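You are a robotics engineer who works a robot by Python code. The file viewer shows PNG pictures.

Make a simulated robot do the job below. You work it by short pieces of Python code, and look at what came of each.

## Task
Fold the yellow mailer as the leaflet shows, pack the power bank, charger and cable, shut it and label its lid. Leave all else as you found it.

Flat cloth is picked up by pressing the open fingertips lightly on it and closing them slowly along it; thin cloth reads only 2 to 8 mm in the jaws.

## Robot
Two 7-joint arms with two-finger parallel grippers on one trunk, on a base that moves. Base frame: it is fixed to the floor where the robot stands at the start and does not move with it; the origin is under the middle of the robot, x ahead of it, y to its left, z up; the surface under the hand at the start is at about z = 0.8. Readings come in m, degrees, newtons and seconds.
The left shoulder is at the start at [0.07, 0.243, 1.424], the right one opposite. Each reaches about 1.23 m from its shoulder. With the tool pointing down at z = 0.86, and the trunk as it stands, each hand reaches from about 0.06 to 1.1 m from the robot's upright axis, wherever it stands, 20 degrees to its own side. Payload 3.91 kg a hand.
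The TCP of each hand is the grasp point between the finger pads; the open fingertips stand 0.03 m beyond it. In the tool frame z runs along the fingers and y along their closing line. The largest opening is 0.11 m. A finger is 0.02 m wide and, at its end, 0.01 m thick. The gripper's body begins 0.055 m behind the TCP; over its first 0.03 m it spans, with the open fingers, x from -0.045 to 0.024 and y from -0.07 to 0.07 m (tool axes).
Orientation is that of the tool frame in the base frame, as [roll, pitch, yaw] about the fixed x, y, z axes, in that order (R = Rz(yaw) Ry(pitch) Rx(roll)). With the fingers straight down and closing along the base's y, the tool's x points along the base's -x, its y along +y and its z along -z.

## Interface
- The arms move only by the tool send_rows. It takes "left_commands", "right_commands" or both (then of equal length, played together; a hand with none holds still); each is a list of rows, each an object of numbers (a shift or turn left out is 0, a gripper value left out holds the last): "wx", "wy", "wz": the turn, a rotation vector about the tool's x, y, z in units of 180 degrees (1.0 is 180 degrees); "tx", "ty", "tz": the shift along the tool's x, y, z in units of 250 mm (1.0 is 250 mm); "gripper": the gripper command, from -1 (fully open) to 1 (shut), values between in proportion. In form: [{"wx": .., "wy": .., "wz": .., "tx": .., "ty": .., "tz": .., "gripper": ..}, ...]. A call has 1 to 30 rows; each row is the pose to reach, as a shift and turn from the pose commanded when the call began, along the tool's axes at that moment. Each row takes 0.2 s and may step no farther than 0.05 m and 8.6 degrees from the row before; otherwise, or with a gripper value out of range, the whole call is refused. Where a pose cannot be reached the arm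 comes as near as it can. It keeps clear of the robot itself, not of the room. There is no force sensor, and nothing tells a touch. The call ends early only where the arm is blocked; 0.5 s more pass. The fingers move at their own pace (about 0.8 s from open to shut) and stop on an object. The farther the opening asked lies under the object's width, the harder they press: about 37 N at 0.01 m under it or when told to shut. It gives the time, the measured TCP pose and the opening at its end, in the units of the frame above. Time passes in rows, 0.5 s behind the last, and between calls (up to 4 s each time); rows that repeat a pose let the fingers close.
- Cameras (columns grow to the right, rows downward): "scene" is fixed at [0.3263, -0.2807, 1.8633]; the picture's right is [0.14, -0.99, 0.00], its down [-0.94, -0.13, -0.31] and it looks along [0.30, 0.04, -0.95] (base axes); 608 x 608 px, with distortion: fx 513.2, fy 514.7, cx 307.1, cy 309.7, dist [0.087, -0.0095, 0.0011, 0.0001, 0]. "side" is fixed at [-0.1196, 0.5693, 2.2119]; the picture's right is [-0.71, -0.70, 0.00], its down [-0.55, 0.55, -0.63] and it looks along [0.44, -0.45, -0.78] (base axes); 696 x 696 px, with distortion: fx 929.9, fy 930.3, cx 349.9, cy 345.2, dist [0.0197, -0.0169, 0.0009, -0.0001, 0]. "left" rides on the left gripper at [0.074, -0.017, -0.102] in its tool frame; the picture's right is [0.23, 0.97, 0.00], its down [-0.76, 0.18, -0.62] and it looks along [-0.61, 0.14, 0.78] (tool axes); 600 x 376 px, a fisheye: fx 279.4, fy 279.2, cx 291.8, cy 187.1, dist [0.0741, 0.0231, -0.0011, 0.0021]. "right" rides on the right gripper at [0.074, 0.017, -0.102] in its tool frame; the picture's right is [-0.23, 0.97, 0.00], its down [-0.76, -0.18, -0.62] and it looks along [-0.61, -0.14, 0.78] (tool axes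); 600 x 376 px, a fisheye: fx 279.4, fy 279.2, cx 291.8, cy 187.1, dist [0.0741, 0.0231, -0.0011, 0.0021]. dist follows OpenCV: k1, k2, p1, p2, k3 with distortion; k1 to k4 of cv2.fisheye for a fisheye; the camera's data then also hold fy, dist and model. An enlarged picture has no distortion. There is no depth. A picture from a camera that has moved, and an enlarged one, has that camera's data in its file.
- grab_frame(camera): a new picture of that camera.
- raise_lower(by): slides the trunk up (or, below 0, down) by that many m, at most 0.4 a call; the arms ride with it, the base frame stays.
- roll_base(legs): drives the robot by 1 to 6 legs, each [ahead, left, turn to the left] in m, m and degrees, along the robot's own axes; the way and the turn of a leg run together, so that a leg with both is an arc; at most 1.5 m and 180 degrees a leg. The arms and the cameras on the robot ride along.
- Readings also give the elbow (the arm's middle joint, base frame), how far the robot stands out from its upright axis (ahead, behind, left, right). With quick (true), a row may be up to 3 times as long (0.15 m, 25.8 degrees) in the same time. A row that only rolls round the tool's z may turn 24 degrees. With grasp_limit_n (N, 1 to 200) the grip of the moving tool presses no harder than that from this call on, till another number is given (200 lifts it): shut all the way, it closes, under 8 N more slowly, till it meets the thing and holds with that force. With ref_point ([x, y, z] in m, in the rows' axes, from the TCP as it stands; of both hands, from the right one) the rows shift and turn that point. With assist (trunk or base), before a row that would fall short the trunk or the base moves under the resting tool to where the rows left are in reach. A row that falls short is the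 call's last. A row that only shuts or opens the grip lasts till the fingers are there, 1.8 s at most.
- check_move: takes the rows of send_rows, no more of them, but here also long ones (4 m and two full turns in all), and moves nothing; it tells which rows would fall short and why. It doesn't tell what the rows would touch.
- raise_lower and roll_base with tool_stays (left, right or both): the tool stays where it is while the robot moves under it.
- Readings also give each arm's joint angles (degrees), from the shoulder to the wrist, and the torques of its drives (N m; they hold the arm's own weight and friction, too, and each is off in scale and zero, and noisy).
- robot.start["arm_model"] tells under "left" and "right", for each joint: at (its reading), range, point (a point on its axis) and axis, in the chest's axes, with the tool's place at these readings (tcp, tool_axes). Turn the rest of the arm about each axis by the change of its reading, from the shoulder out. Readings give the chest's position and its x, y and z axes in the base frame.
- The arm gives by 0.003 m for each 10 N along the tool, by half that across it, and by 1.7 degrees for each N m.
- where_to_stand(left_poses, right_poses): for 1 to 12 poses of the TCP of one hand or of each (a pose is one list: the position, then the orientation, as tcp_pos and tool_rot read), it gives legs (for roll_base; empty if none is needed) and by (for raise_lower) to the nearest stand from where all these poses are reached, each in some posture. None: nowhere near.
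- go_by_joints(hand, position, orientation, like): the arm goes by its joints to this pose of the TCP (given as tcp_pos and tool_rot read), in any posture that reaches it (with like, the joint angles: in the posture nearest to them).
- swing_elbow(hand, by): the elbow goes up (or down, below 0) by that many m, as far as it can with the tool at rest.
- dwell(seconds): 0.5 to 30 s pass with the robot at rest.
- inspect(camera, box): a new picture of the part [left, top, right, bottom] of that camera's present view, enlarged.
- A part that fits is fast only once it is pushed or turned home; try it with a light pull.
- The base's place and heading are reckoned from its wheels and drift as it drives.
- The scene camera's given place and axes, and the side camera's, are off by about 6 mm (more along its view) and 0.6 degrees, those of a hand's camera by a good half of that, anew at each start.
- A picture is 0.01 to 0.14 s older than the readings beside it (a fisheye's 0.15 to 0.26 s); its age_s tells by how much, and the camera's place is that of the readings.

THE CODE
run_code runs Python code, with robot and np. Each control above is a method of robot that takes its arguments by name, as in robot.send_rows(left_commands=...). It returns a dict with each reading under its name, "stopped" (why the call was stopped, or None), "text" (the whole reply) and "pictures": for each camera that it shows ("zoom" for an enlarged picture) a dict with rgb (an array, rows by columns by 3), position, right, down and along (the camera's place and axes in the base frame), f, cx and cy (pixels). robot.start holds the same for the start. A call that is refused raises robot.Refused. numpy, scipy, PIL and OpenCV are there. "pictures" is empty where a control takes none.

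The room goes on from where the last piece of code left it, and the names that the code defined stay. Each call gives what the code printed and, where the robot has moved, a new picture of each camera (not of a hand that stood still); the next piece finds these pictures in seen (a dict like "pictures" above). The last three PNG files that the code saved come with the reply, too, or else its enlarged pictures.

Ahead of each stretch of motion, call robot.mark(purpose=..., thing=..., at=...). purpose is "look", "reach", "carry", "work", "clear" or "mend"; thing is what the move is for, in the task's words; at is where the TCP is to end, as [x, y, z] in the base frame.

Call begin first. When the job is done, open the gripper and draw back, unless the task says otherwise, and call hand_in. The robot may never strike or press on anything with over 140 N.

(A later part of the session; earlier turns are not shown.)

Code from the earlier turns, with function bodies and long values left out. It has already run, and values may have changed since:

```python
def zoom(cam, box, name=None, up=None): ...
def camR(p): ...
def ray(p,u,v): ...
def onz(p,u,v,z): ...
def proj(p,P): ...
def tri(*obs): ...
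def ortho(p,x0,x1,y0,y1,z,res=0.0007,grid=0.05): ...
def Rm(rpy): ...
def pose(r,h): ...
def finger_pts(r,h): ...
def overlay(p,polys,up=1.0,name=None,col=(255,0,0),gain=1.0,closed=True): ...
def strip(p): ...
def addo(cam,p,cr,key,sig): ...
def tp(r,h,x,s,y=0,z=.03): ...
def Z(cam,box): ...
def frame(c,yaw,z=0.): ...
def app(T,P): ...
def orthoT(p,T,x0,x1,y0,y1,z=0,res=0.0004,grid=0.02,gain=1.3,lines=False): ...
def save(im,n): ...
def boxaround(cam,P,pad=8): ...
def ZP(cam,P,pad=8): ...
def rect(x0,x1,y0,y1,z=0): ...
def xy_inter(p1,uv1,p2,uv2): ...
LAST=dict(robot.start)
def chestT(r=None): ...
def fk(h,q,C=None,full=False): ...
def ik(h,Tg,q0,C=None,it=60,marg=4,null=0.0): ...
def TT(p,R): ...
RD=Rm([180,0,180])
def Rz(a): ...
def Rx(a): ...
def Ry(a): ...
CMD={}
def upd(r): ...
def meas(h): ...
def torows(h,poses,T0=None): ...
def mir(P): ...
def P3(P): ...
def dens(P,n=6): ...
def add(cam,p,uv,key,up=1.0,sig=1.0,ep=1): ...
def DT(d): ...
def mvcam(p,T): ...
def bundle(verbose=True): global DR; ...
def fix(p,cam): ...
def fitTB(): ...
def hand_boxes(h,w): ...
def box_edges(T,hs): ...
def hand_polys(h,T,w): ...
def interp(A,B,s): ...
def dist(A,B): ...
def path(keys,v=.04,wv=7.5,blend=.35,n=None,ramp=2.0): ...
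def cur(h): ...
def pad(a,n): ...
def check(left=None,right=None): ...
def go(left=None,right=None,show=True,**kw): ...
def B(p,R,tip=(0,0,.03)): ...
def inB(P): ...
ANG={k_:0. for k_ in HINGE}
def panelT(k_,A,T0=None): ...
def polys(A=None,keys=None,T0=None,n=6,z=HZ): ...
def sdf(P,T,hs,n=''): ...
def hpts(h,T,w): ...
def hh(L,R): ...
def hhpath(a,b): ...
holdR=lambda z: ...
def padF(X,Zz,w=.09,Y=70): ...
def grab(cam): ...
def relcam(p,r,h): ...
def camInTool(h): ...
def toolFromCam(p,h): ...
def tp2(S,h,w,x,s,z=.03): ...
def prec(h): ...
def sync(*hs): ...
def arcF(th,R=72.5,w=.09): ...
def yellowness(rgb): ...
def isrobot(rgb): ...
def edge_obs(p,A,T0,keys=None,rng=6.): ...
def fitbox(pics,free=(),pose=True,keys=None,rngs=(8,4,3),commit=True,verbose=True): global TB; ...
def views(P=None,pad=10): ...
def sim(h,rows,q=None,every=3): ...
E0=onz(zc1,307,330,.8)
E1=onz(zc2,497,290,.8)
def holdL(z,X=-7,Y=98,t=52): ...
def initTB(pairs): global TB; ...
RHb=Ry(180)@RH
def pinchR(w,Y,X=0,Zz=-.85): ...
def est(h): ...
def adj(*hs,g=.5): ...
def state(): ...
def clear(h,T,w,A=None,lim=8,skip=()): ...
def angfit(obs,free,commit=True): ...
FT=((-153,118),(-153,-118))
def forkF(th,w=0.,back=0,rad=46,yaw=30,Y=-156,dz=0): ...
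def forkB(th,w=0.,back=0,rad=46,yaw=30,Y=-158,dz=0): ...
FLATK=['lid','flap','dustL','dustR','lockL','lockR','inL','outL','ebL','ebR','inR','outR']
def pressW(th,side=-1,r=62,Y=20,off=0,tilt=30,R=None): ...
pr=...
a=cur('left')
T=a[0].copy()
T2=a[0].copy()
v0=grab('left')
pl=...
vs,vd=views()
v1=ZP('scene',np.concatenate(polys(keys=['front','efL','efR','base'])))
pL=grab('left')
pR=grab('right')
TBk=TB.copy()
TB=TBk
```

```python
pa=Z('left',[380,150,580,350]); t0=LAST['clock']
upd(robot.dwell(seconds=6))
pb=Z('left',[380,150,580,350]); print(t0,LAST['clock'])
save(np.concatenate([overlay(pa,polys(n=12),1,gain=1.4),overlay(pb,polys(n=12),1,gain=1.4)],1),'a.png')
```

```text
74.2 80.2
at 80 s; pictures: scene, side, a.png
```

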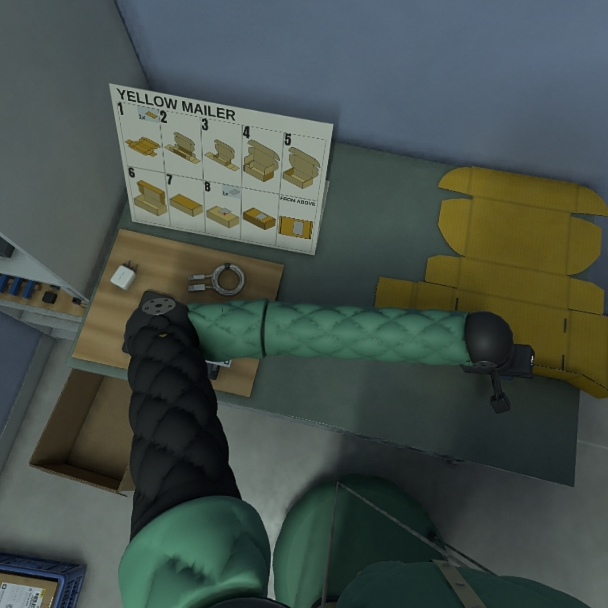

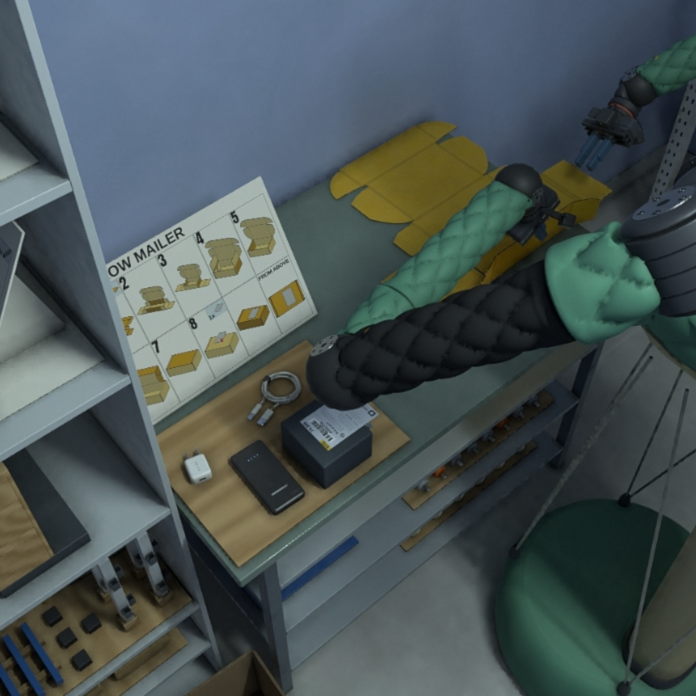

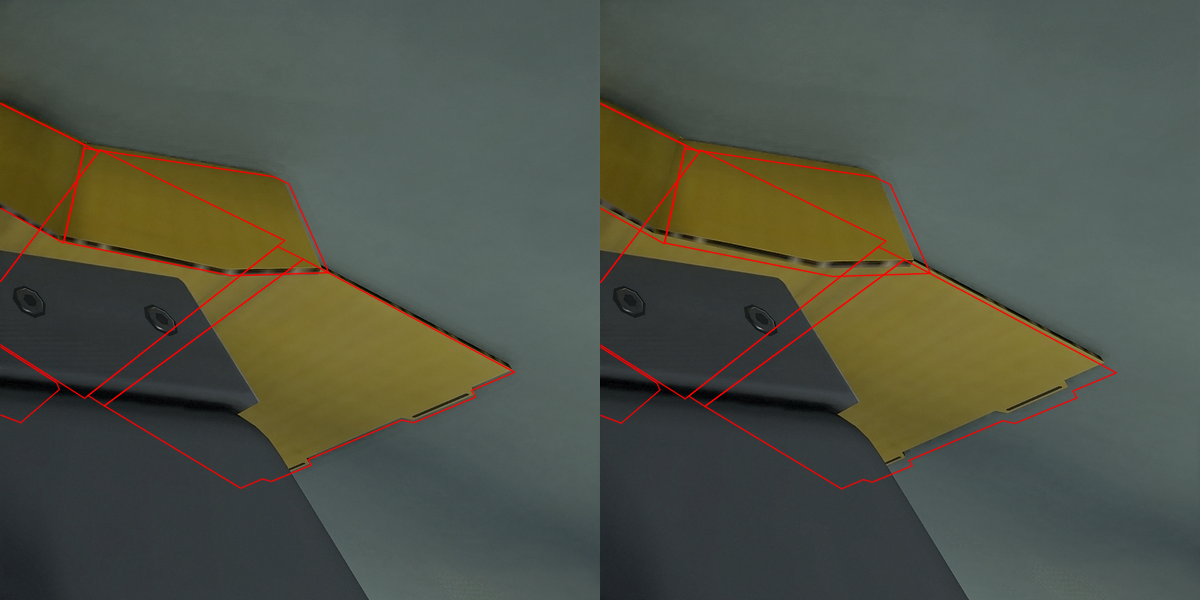

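```python
adj('left','right'); print(inB([E0,E1]))
def forkB(th,w=0.,back=0,rad=44,yaw=28,Y=-163,dz=0):
    t=np.radians(th); R=Ry(-th)@Rz(yaw)@RHb
    return (B(np.array([76.8+rad*np.cos(t),Y,-1.25+dz+rad*np.sin(t)])-R[:,2]*back,R),w)
def pressB(th,r=62,Y=92,off=0,tilt=52,lean=None):
    t=np.radians(th); d=1.25+off; lean=np.interp(th,[90,150],[24,0]) if lean is None else lean
    return (B([76.8+r*np.cos(t)+d*np.sin(t),Y,-1.25+r*np.sin(t)-d*np.cos(t)],Ry(lean)@Rx(-tilt)@RD,(.0095,.007,.03)),0.)
for th,eb,ld in[(135,0,12),(149,-35,5),(120,-22,10),(100,-22,6),(88,-22,0),(80,-22,0)]:
    print(th,clear('left',*pressB(th),dict(ANG,back=th,ebL=eb,lid=ld),15))
waitL=(B([35,250,110],Rx(-50)@RD),0.)
pl=path([cur('left'),(B([-70,140,125],Rx(-42)@RD),0.),waitL])
pr=path([cur('right'),(B([70,-235,70],Ry(45)@Rz(-5)@RHb),.025),(B([150,-225,25],Ry(8)@Rz(22)@RHb),.025),forkB(0,.025,45),forkB(0,.016)],wv=8.2)
print([clear('left',*x,lim=10) for x in pl]); print([clear('right',*x,lim=10) for x in pr])
print([clear('left',*waitL,dict(ANG,back=t),20) for t in(60,90,110,135)])
print([clear('right',*forkB(t,.003),dict(ANG,back=t),8) for t in(60,90,110,138)])
q=sim('right',pr+[forkB(t) for t in range(8,140,8)],every=6); q=sim('left',pl+path([waitL,pressB(135)])+[pressB(t) for t in (149,130,110,90)],every=4)
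check(pl,pr)
```

```text
[[-280.9756 -147.5187   -2.5   ]
 [ 374.3261 -163.7624   -2.5   ]]
135 ['back/tip+1 -1.3', 'lid/tip+1 11.2', 'ebL/fin+1 6.4', 'dustL/tip+1 13.9']
149 ['back/tip+1 -1.4', 'lid/tip-1 12.4', 'ebL/body -3.9']
120 ['back/tip+1 -1.2', 'lid/tip-1 9.7', 'ebL/body 0.9', 'dustL/fin+1 12.0']
100 ['back/tip+1 -1.2', 'lid/tip-1 7.2', 'ebL/fin+1 4.2', 'dustL/cam -7.1']
88 ['back/tip+1 -1.2', 'lid/tip+1 5.3', 'ebL/fin+1 2.5', 'dustL/cam 1.7']
80 ['back/tip+1 -1.0', 'lid/tip-1 3.3', 'ebL/fin+1 0.8', 'dustL/body -1.7']
[[], [], [], [], [], [], [], [], [], []]
[[], [], [], [], [], [], [], [], [], [], [], [], [], [], [], [], ['ebR/tip-1 7.7'], ['ebR/fin+1 6.7']]
[[], [], [], []]
[['ebR/tip+1 0.2'], ['ebR/fin+1 0.2'], ['ebR/tip-1 0.2'], ['inR/body 2.7', 'ebR/tip+1 0.2']]
0 [  65.   71. -112.   93.  -17.   54.   68.] 0.0 [ 0.3088 -1.2374  1.3254]
6 [ 51.  67. -97.  82.   0.  63.  15.] 0.0 [ 0.3171 -1.2183  1.2643]
12 [ 48.  47. -89.  49.  -5.  98. -22.] 0.0 [ 0.4248 -1.1049  1.1595]
18 [ 50.  40. -90.  45. -19. 101. -49.] 0.0 [ 0.4661 -1.0522  1.1414]
24 [ 49.  55. -84.  73. -31.  71. -81.] 0.0 [ 0.3883 -1.1567  1.2021]
30 [  35.   65.  -72.   91.  -32.   43. -123.] 0.0 [ 0.2881 -1.2101  1.2154]
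34 [  16.   64.  -54.   95.  -21.   34. -166.] 0.0 [ 0.2196 -1.2087  1.1749]
0 [ 45.  29. -82. 118.  53. -64.  81.] 0.0 [ 0.48   -0.0234  1.0781]
4 [ 45.  43. -77. 118.  72. -49.  60.] 0.0 [0.4313 0.0897 1.1288]
8 [ 44.  48. -72. 106.  97. -46.  33.] 0.0 [0.4099 0.1236 1.1496]
12 [ 44.  41. -74. 102.  95. -46.  35.] 0.0 [0.4361 0.0779 1.1205]
16 [ 44.  31. -76.  95.  93. -44.  39.] 0.0001 [ 0.4685 -0.0013  1.0819]
20 [ 47.  26. -74.  83. 108. -58.  41.] 0.0 [ 0.5041 -0.0445  1.0904]
check: every row is in reach
at 80 s; pictures: scene, side
```

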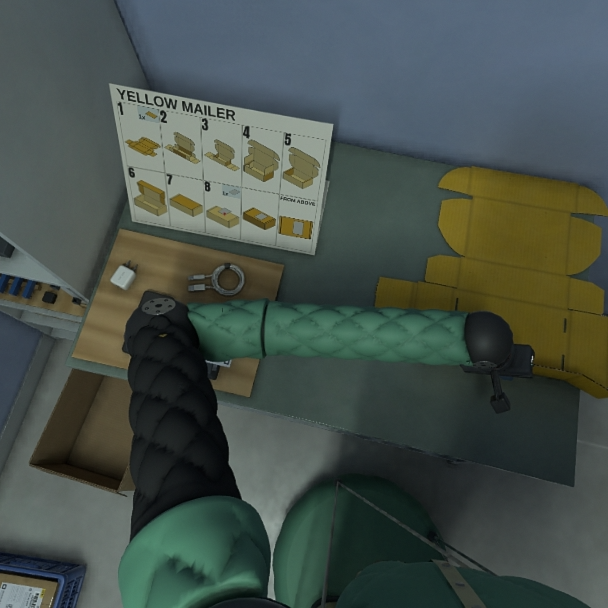

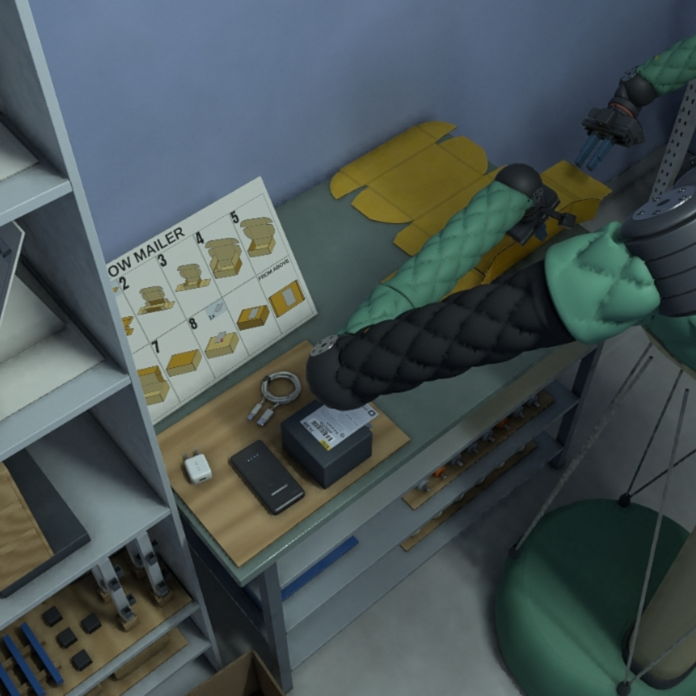

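```python
def forkB(th,w=0.,back=0,rad=46,yaw=26,Y=-166,dz=0):
    t=np.radians(th); R=Ry(-th)@Rz(yaw)@RHb
    return (B(np.array([76.8+rad*np.cos(t),Y,-1.25+dz+rad*np.sin(t)])-R[:,2]*back,R),w)
pr=path([cur('right'),(B([70,-235,70],Ry(45)@Rz(-5)@RHb),.025),(B([150,-228,25],Ry(8)@Rz(22)@RHb),.025),forkB(0,.025,45),forkB(0,.016)],wv=8.2)
pr=pr[:-1]+[forkB(0,.018,3),forkB(0,.016)]
robot.mark(purpose="reach",thing="back wall of the yellow mailer",at=list(map(float,pr[-1][0][:3,3])))
r=go(pl,pr)
overlay(grab('right'),polys(n=12),2,'a.png',gain=1.8)
best=[]
for Y in(50,65,80):
  for tilt in(30,38,45):
    for l0,l1 in[(32,3),(40,8),(46,12)]:
        m=[]
        for th,eb,ld in[(135,0,12),(149,-36,5),(120,-22,10),(100,-22,6),(85,-22,0)]:
            c=clear('left',*pressB(th,Y=Y,tilt=tilt,lean=np.interp(th,[88,150],[l0,l1])),dict(ANG,back=th,ebL=eb,lid=ld),30,skip=('back','base','front','inR','outR','topR','ebR','efR','lockR','dustR'))
            m+=[float(x.split()[-1]) for x in c if 'tip' not in x]
        best.append((min(m+[30]),Y,tilt,l0,l1))
print(sorted(best)[::-1][:8])
```

```text
left tipsB [[36.5, 250.8, 110.0], [36.5, 250.8, 110.0]] w 0.0 dev [ 1.4  0.9 -0.1] deg [-0.3 -0.1  0. ] q [44, 49, -72, 106, 98, -46, 32] elb [0.4  0.13 1.15]
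right tipsB [[122.6, -164.4, 9.7], [122.6, -164.5, -10.9]] w 0.0206 dev [-0.1  1.6  0.9] deg [-0.3 -0.1  0.2] q [50, 40, -90, 44, -15, 102, -42] elb [ 0.46 -1.05  1.14]
[(16.2, 50, 30, 46, 12), (15.1, 80, 30, 46, 12), (15.1, 65, 30, 46, 12), (9.8, 65, 38, 46, 12), (9.8, 50, 38, 46, 12), (3.4, 50, 45, 46, 12), (3.3, 80, 38, 46, 12), (-0.6, 50, 30, 40, 8)]
at 85 s; pictures: scene, right, left, side, a.png
```

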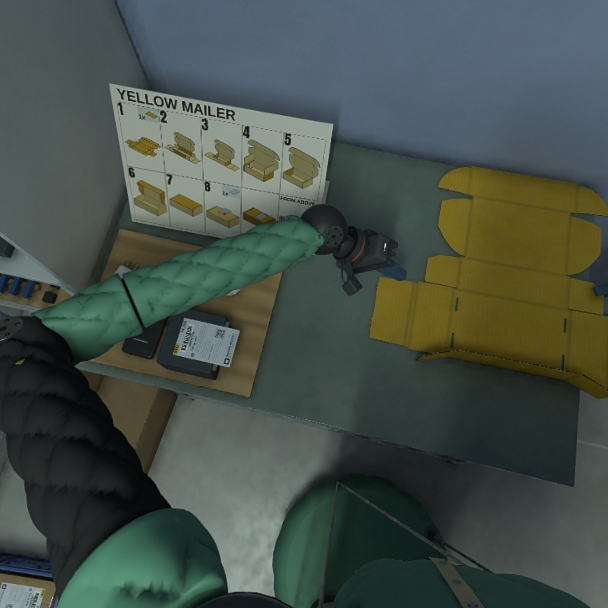

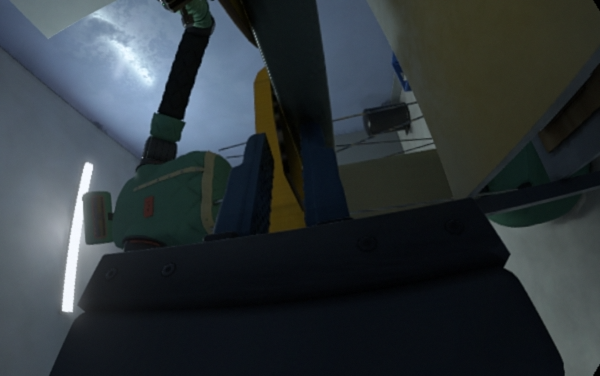

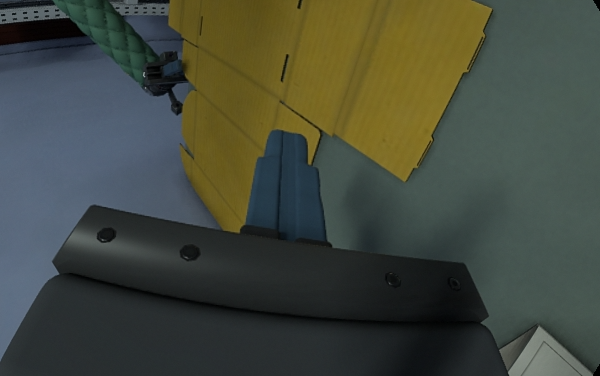

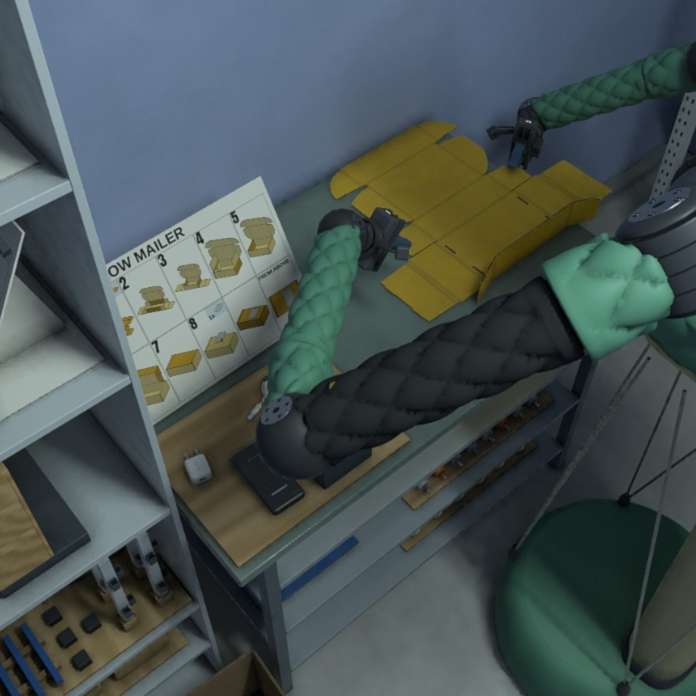

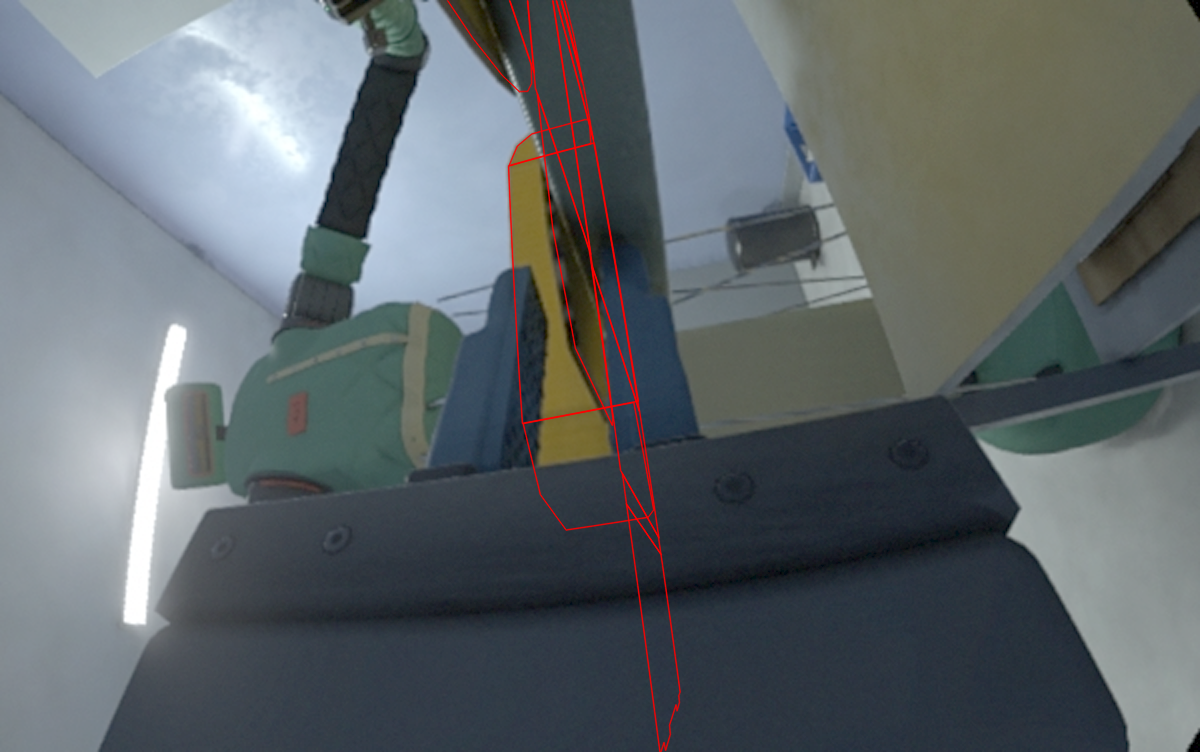

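```python
adj('right')
pr=[forkB(0,0.,dz=.5)]*2+[forkB(t,dz=1.0) for t in [2,6,12,19,27,35,43,51,59,67,75,83,91,99,107,114,121,127,132,135,137]]
check(right=pr)
robot.mark(purpose="work",thing="back wall of the yellow mailer",at=list(map(float,pr[-1][0][:3,3])))
r=go(right=pr,grasp_limit_n=35)
ANG.update(back=135,lid=10)
vs,vd=views(); overlay(vs,polys(),1.5,'a.png'); overlay(grab('left'),polys(n=12),2,'b.png',gain=1.4);
```

```text
check: every row is in reach
left tipsB [[36.4, 250.5, 109.8], [36.4, 250.5, 109.8]] w 0.0 dev [ 1.4  0.6 -0.3] deg [-0.2 -0.1  0. ] q [44, 48, -72, 106, 98, -46, 31] elb [0.4  0.13 1.15]
right tipsB [[42.6, -166.5, 31.1], [44.1, -166.5, 32.8]] w 0.0023 dev [ 0.3 -0.5  0.9] deg [-0.1  0.3  0.1] q [12, 64, -50, 95, -23, 37, -166] elb [ 0.21 -1.21  1.17]
at 90 s; pictures: scene, right, side, a.png, b.png
```

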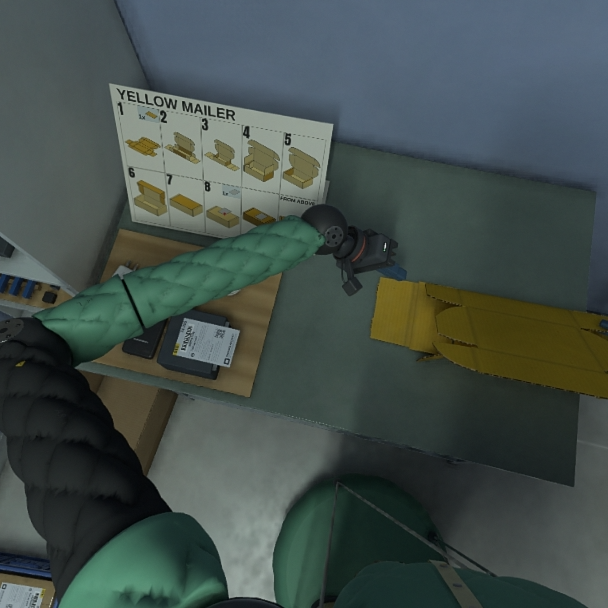

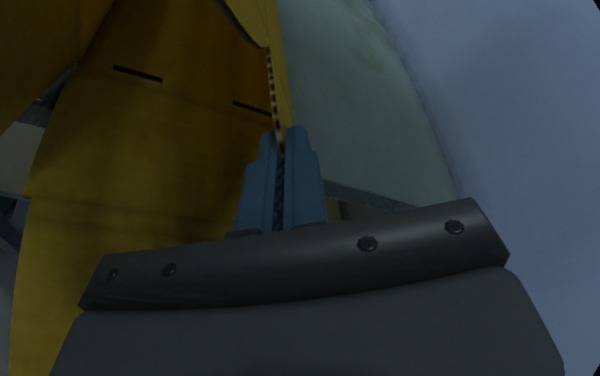

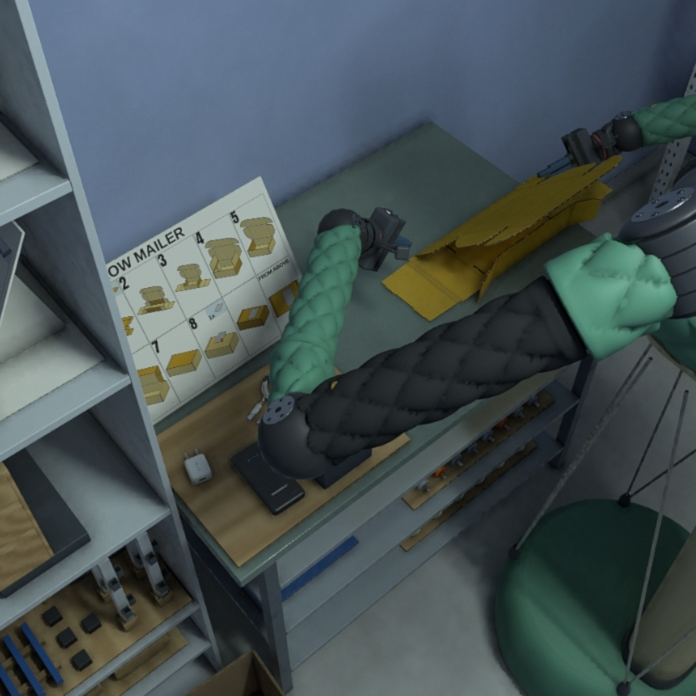

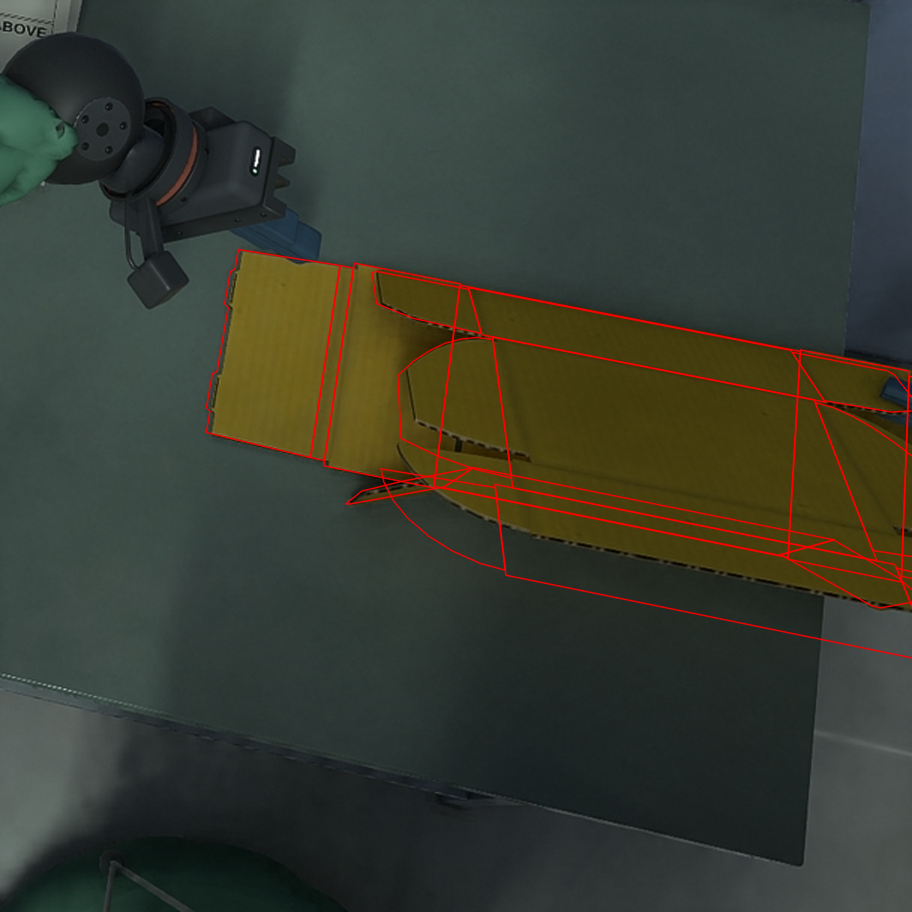

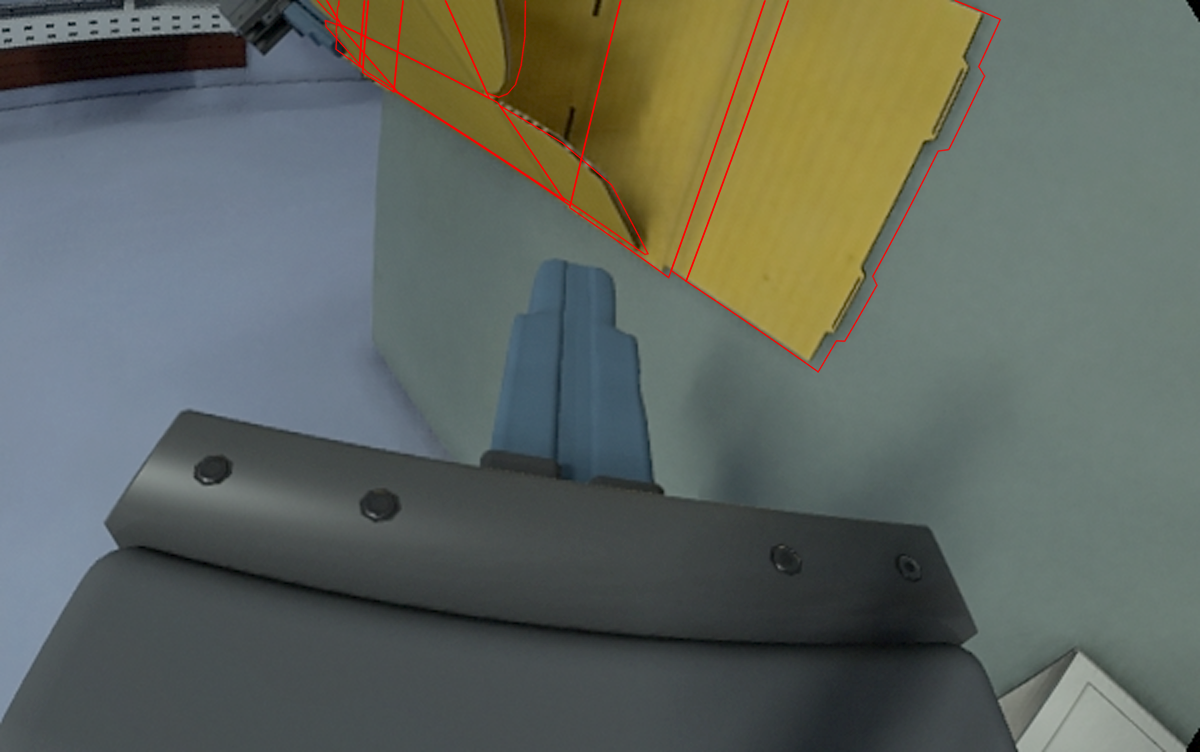

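```python
adj('left'); ANG['lid']=1
fitbox([vs,vd],keys=['inL','outL'],commit=False)
def pB(th,**k): return pressB(th,Y=65,tilt=30,lean=np.interp(th,[88,150],[46,12]),**k)
pl=path([cur('left'),(B([50,150,105],Ry(12)@Rx(-38)@RD),0.),pB(134,off=28),pB(135,off=0)])
print([clear('left',*x,lim=8) for x in pl])
n0=len(pl)
pl+=[pB(t) for t in [138,141,143,144,145,146,148,150,152,153,153]]
pr=[cur('right')]*n0+[forkB(138,0.004,dz=1),forkB(139,.010,dz=0),forkB(139,.016,dz=0),forkB(139,.016,5,dz=0),forkB(139,.016,22,dz=0),forkB(138,.016,42,dz=1)]
pr+=path([pr[-1],(B([25,-235,75],Ry(-115)@Rz(30)@RHb),.016)],n=5,ramp=1)
print([clear('right',*x,dict(ANG,back=t),3) for x,t in zip(pr[n0:],[138,141,143,144,145,146,148,149,149,149,149])])
check(pl,pr)
robot.mark(purpose="work",thing="back wall of the yellow mailer",at=list(map(float,pl[-1][0][:3,3])))
r=go(pl,pr)
ANG.update(back=149,ebL=-30,ebR=-30)
vs,vd=views(); overlay(vs,polys(),1.5,'a.png'); overlay(grab('right'),polys(n=12),2,'b.png',gain=1.6);
```

```text
fit [ 652.4  -676.84   -3.74] {} n [39, 42] med 0.52
[[], [], [], [], [], [], [], ['back/tip+1 -0.0']]
[['ebR/tip-1 0.0'], ['inR/body 1.1', 'ebR/tip-1 1.5'], ['inR/body 1.1', 'ebR/tip-1 2.2'], ['inR/body 1.9', 'ebR/tip-1 1.1'], ['ebR/tip-1 0.1'], [], [], [], [], [], []]
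check: every row is in reach
left tipsB [[32.6, 58.8, 35.6], [32.6, 58.8, 35.6]] w 0.0 dev [0.5 0.  6. ] deg [-0.4  0.2  0.2] q [53, 25, -85, 94, 81, -59, 61] elb [ 0.54 -0.06  1.12]
right tipsB [[17.5, -235.6, 72.5], [32.0, -235.6, 79.4]] w 0.0161 dev [-0.4 -0.6  0.9] deg [ 0.  -0.3 -0.1] q [8, 71, -42, 98, -37, 43, -132] elb [ 0.18 -1.24  1.23]
at 95 s; pictures: scene, right, left, side, a.png, b.png
```

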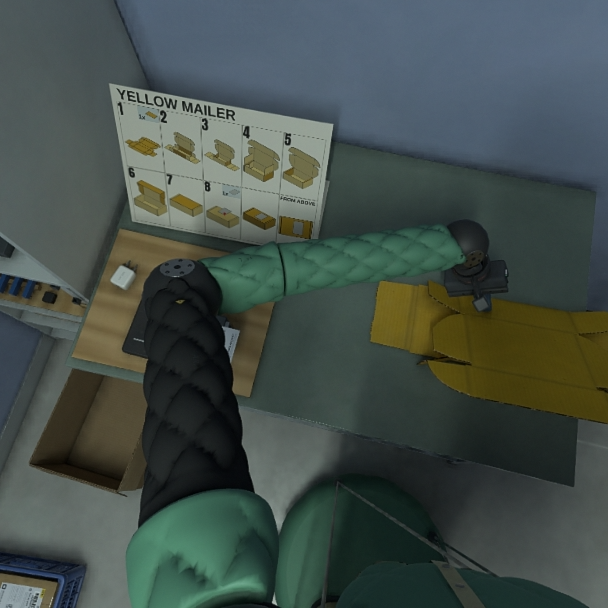

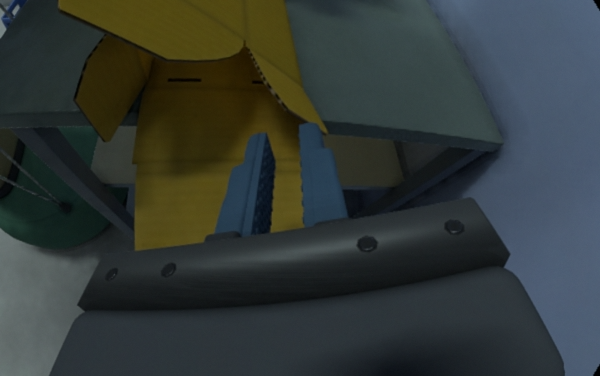

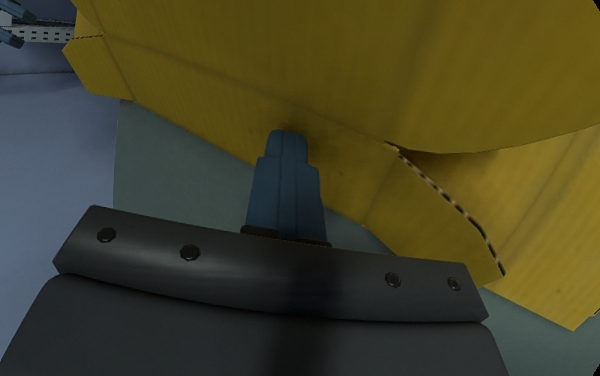

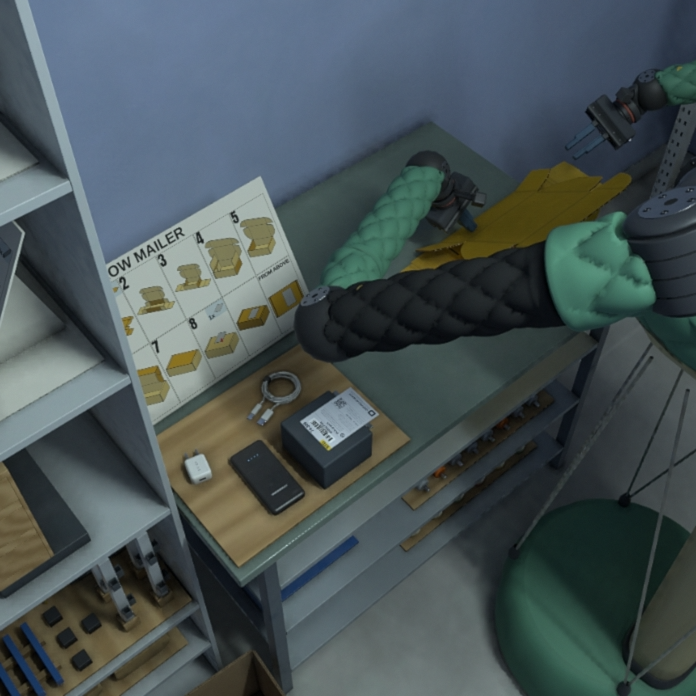

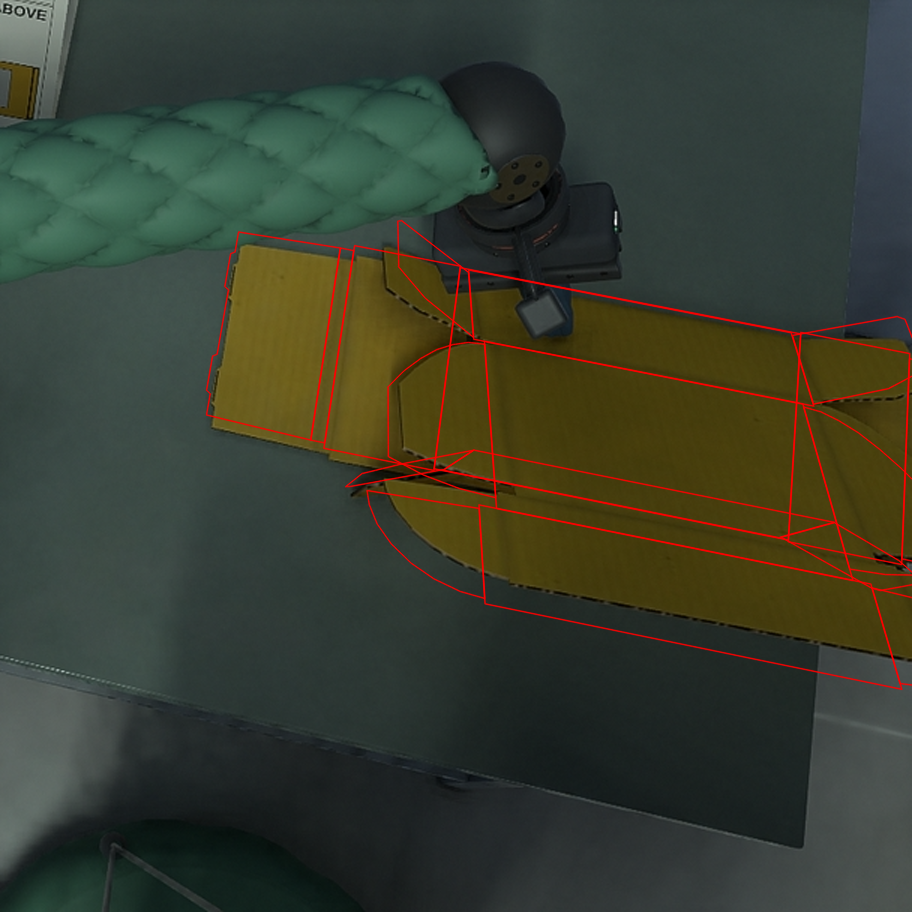

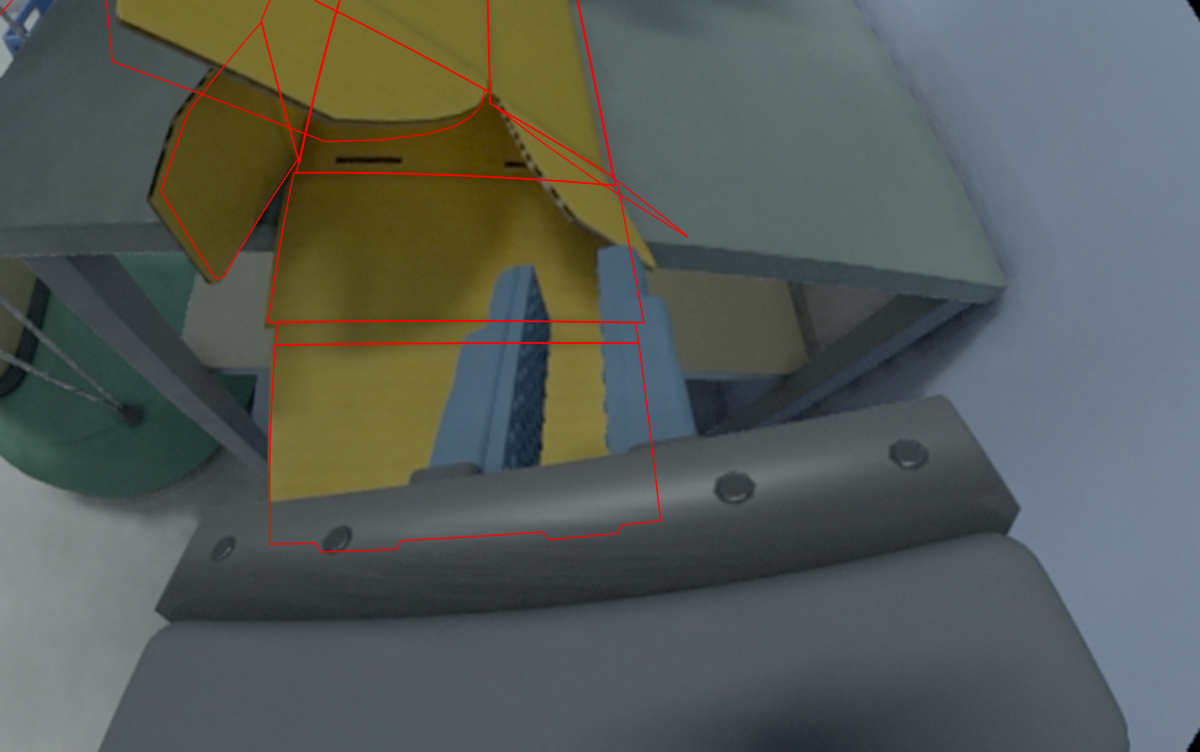

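```python
ANG.update(back=143,ebL=-12,ebR=-12)
fitbox([vs,vd,grab('right')],keys=['inL','outL','inR','outR'],rngs=(12,6,3))
T=CMD['left'].copy(); T[2,3]-=.004; T2=CMD['left'].copy(); T2[2,3]-=.008
r=go([(T,0.),(T2,0.)])
upd(robot.dwell(seconds=8))
ANG.update(back=147,ebL=-25,ebR=-25)
vs,vd=views(); fitbox([vs,vd,grab('right')],keys=['inL','outL','inR','outR'],rngs=(8,4,3)); fitbox([vs],free=('back',),pose=False,keys=['flap','lockL'],rngs=(15,8,3))
overlay(vs,polys(),1.5,'a.png'); overlay(grab('right'),polys(n=12),2,'b.png',gain=1.6); state()
```

```text
fit [ 648.33 -678.04   -2.94] {} n [41, 8, 8] med 0.24
left tipsB [[36.9, 61.5, 33.2], [36.9, 61.5, 33.2]] w 0.0 dev [-0.4 -0.1 11.5] deg [-0.6  0.6  0.1] q [52, 25, -85, 94, 81, -59, 60] elb [ 0.53 -0.05  1.12]
right tipsB [[17.5, -232.0, 72.3], [32.0, -232.2, 79.2]] w 0.0161 dev [-1.1 -0.2  0.7] deg [ 0.1 -0.3 -0.1] q [8, 71, -42, 98, -37, 43, -132] elb [ 0.18 -1.24  1.23]
fit [ 648.27 -678.1    -2.97] {} n [38, 7, 8] med 0.23
fit [ 648.27 -678.1    -2.97  151.59] {'back': np.float64(151.6)} n [53] med 0.14
left tipsB [[37.1, 62.5, 27.3], [37.1, 62.5, 27.3]] w 0.0 dev [-0.2  0.6  5.7] deg [-0.3  0.5  0.2] q [52, 25, -85, 93, 81, -59, 60] elb [ 0.53 -0.06  1.12]
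right tipsB [[19.2, -231.7, 72.6], [33.7, -231.9, 79.5]] w 0.0161 dev [0.4 0.  1. ] deg [ 0.1 -0.3 -0.1] q [8, 71, -42, 98, -37, 43, -132] elb [ 0.18 -1.24  1.23]
at 104 s; pictures: scene, left, side, a.png, b.png
```

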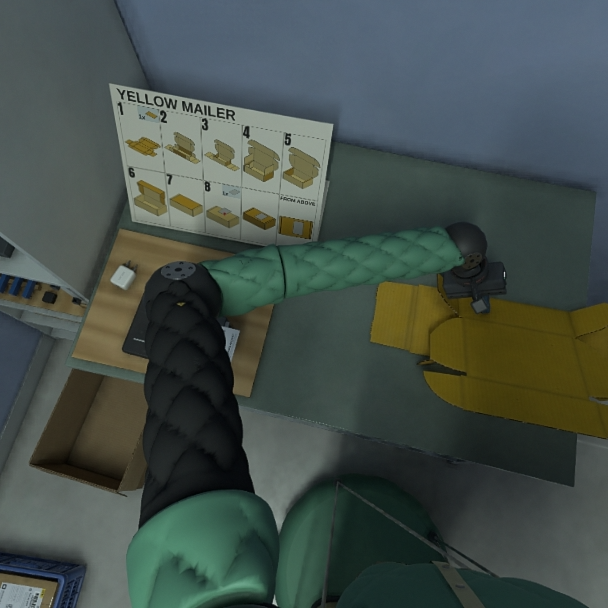

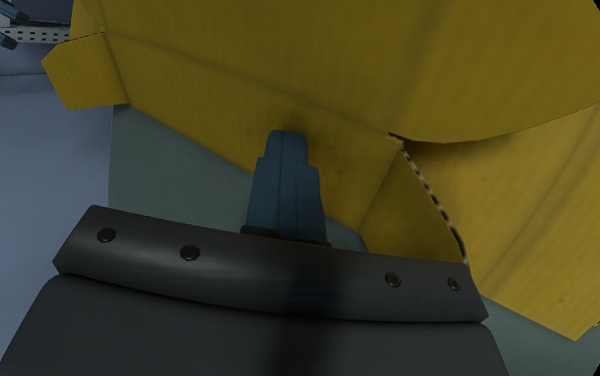

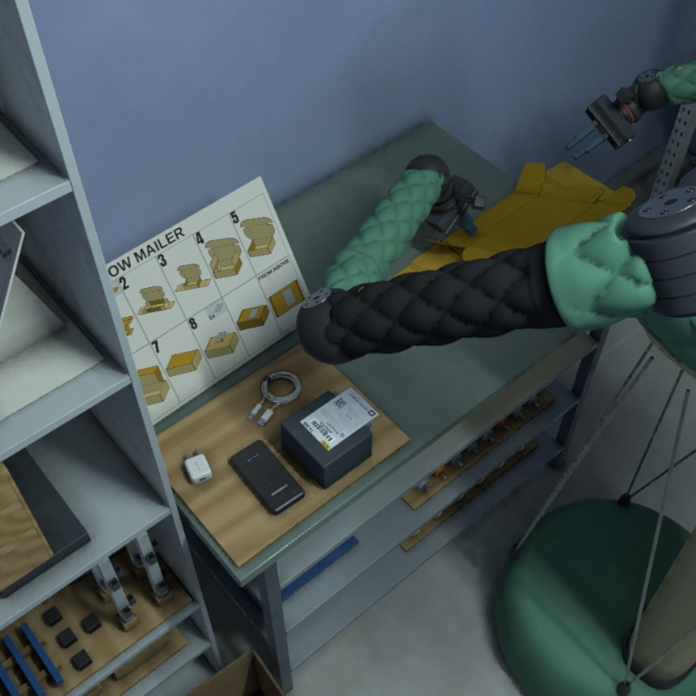

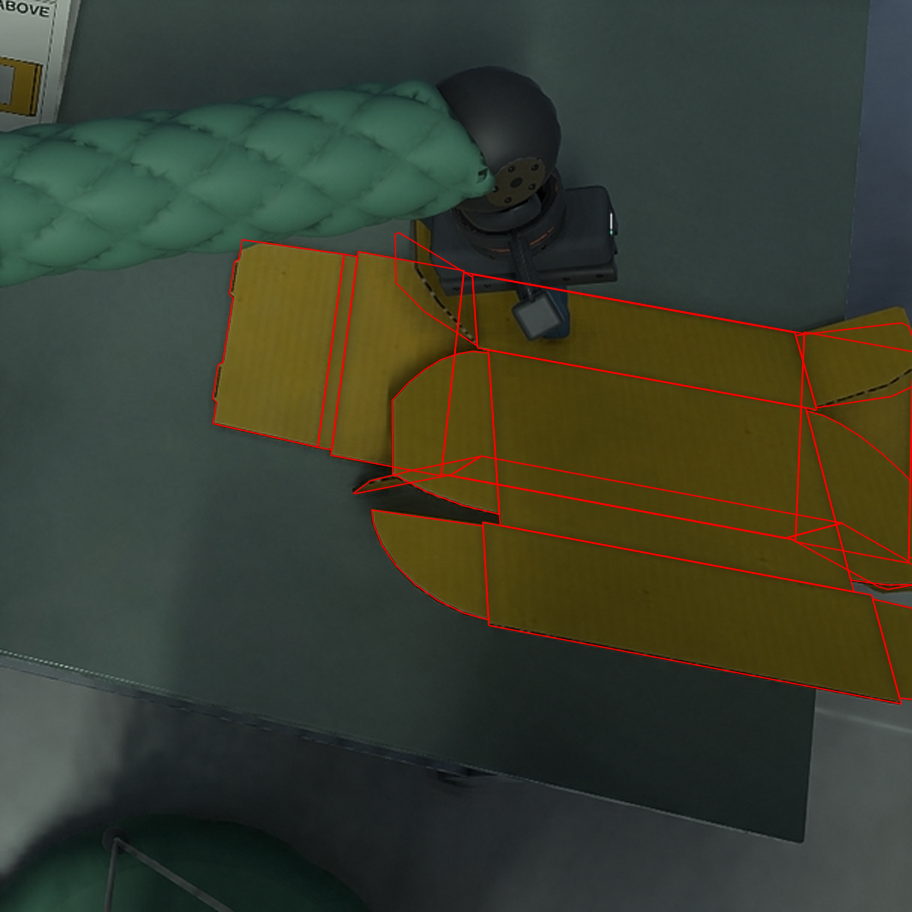

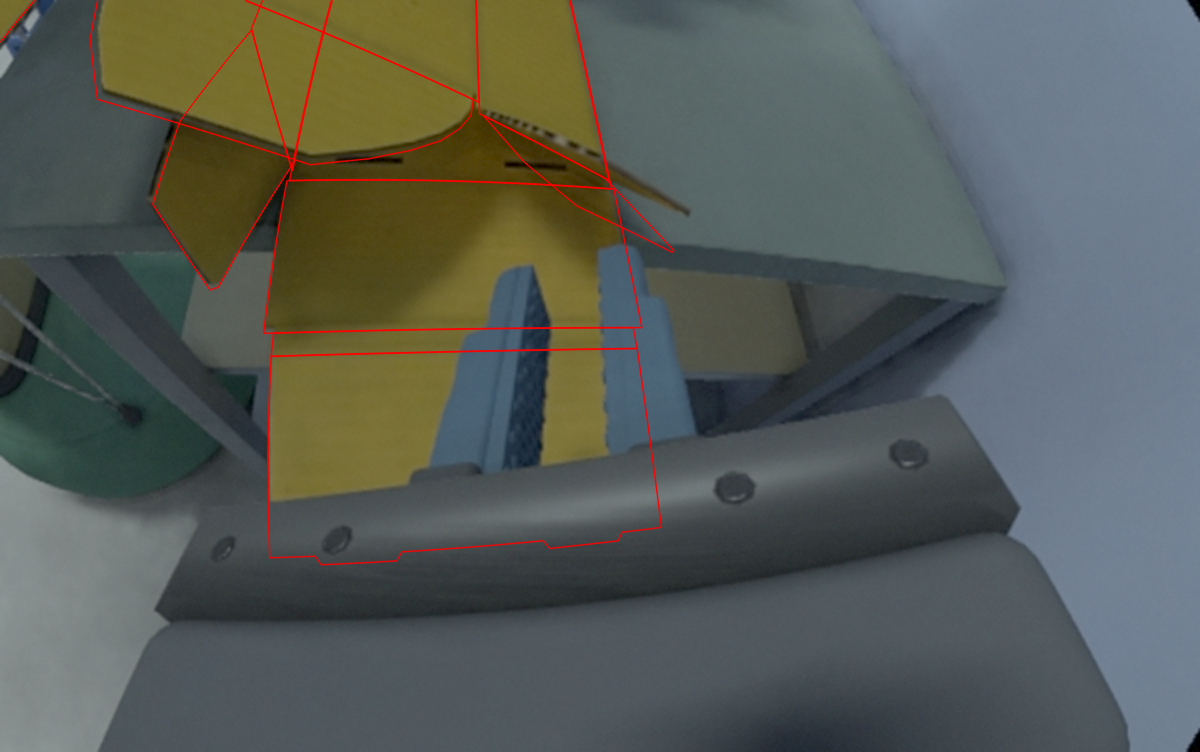

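```python
ANG.update(ebL=-42,ebR=-42)
pl=[pB(t,r=56) for t in [152,147,140,131,121,111,102,94,88]]+[pB(86,r=56,off=6)]
print([clear('left',*x,dict(ANG,back=t,ebL=-30),5,skip=('back','lid')) for x,t in zip(pl,[151,147,140,131,121,111,102,94,88,86])])
robot.mark(purpose="clear",thing="back wall of the yellow mailer",at=list(map(float,pl[-1][0][:3,3])))
r=go(pl)
ANG.update(back=89,ebL=-25,ebR=-25)
vs,vd=views(); fitbox([vs,vd,grab('right')],keys=['inL','outL','inR','outR'],rngs=(8,4,3)); fitbox([vs,vd],free=('back',),pose=False,keys=['flap','lockL','lockR'],rngs=(25,15,8,3))
overlay(vs,polys(),1.5,'a.png'); overlay(grab('right'),polys(n=12),2,'b.png',gain=1.6); overlay(vd,polys(),1.3,'c.png');
```

```text
[[], [], [], [], [], [], [], [], [], []]
left tipsB [[97.5, 59.3, 50.1], [97.5, 59.3, 50.1]] w 0.0 dev [0.4 0.4 0.4] deg [0.2 0.  0.1] q [54, 15, -79, 67, 111, -83, 53] elb [ 0.57 -0.15  1.12]
right tipsB [[19.4, -231.6, 72.5], [34.0, -231.9, 79.4]] w 0.0161 dev [0.7 0.  0.9] deg [ 0.1 -0.3 -0.1] q [8, 71, -42, 99, -37, 42, -132] elb [ 0.18 -1.24  1.23]
fit [ 646.01 -679.53   -2.66] {} n [42, 12, 9] med 0.24
fit [ 646.01 -679.53   -2.66   89.58] {'back': np.float64(89.6)} n [30, 74] med 0.23
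at 106 s; pictures: scene, left, side, a.png, b.png, c.png
```

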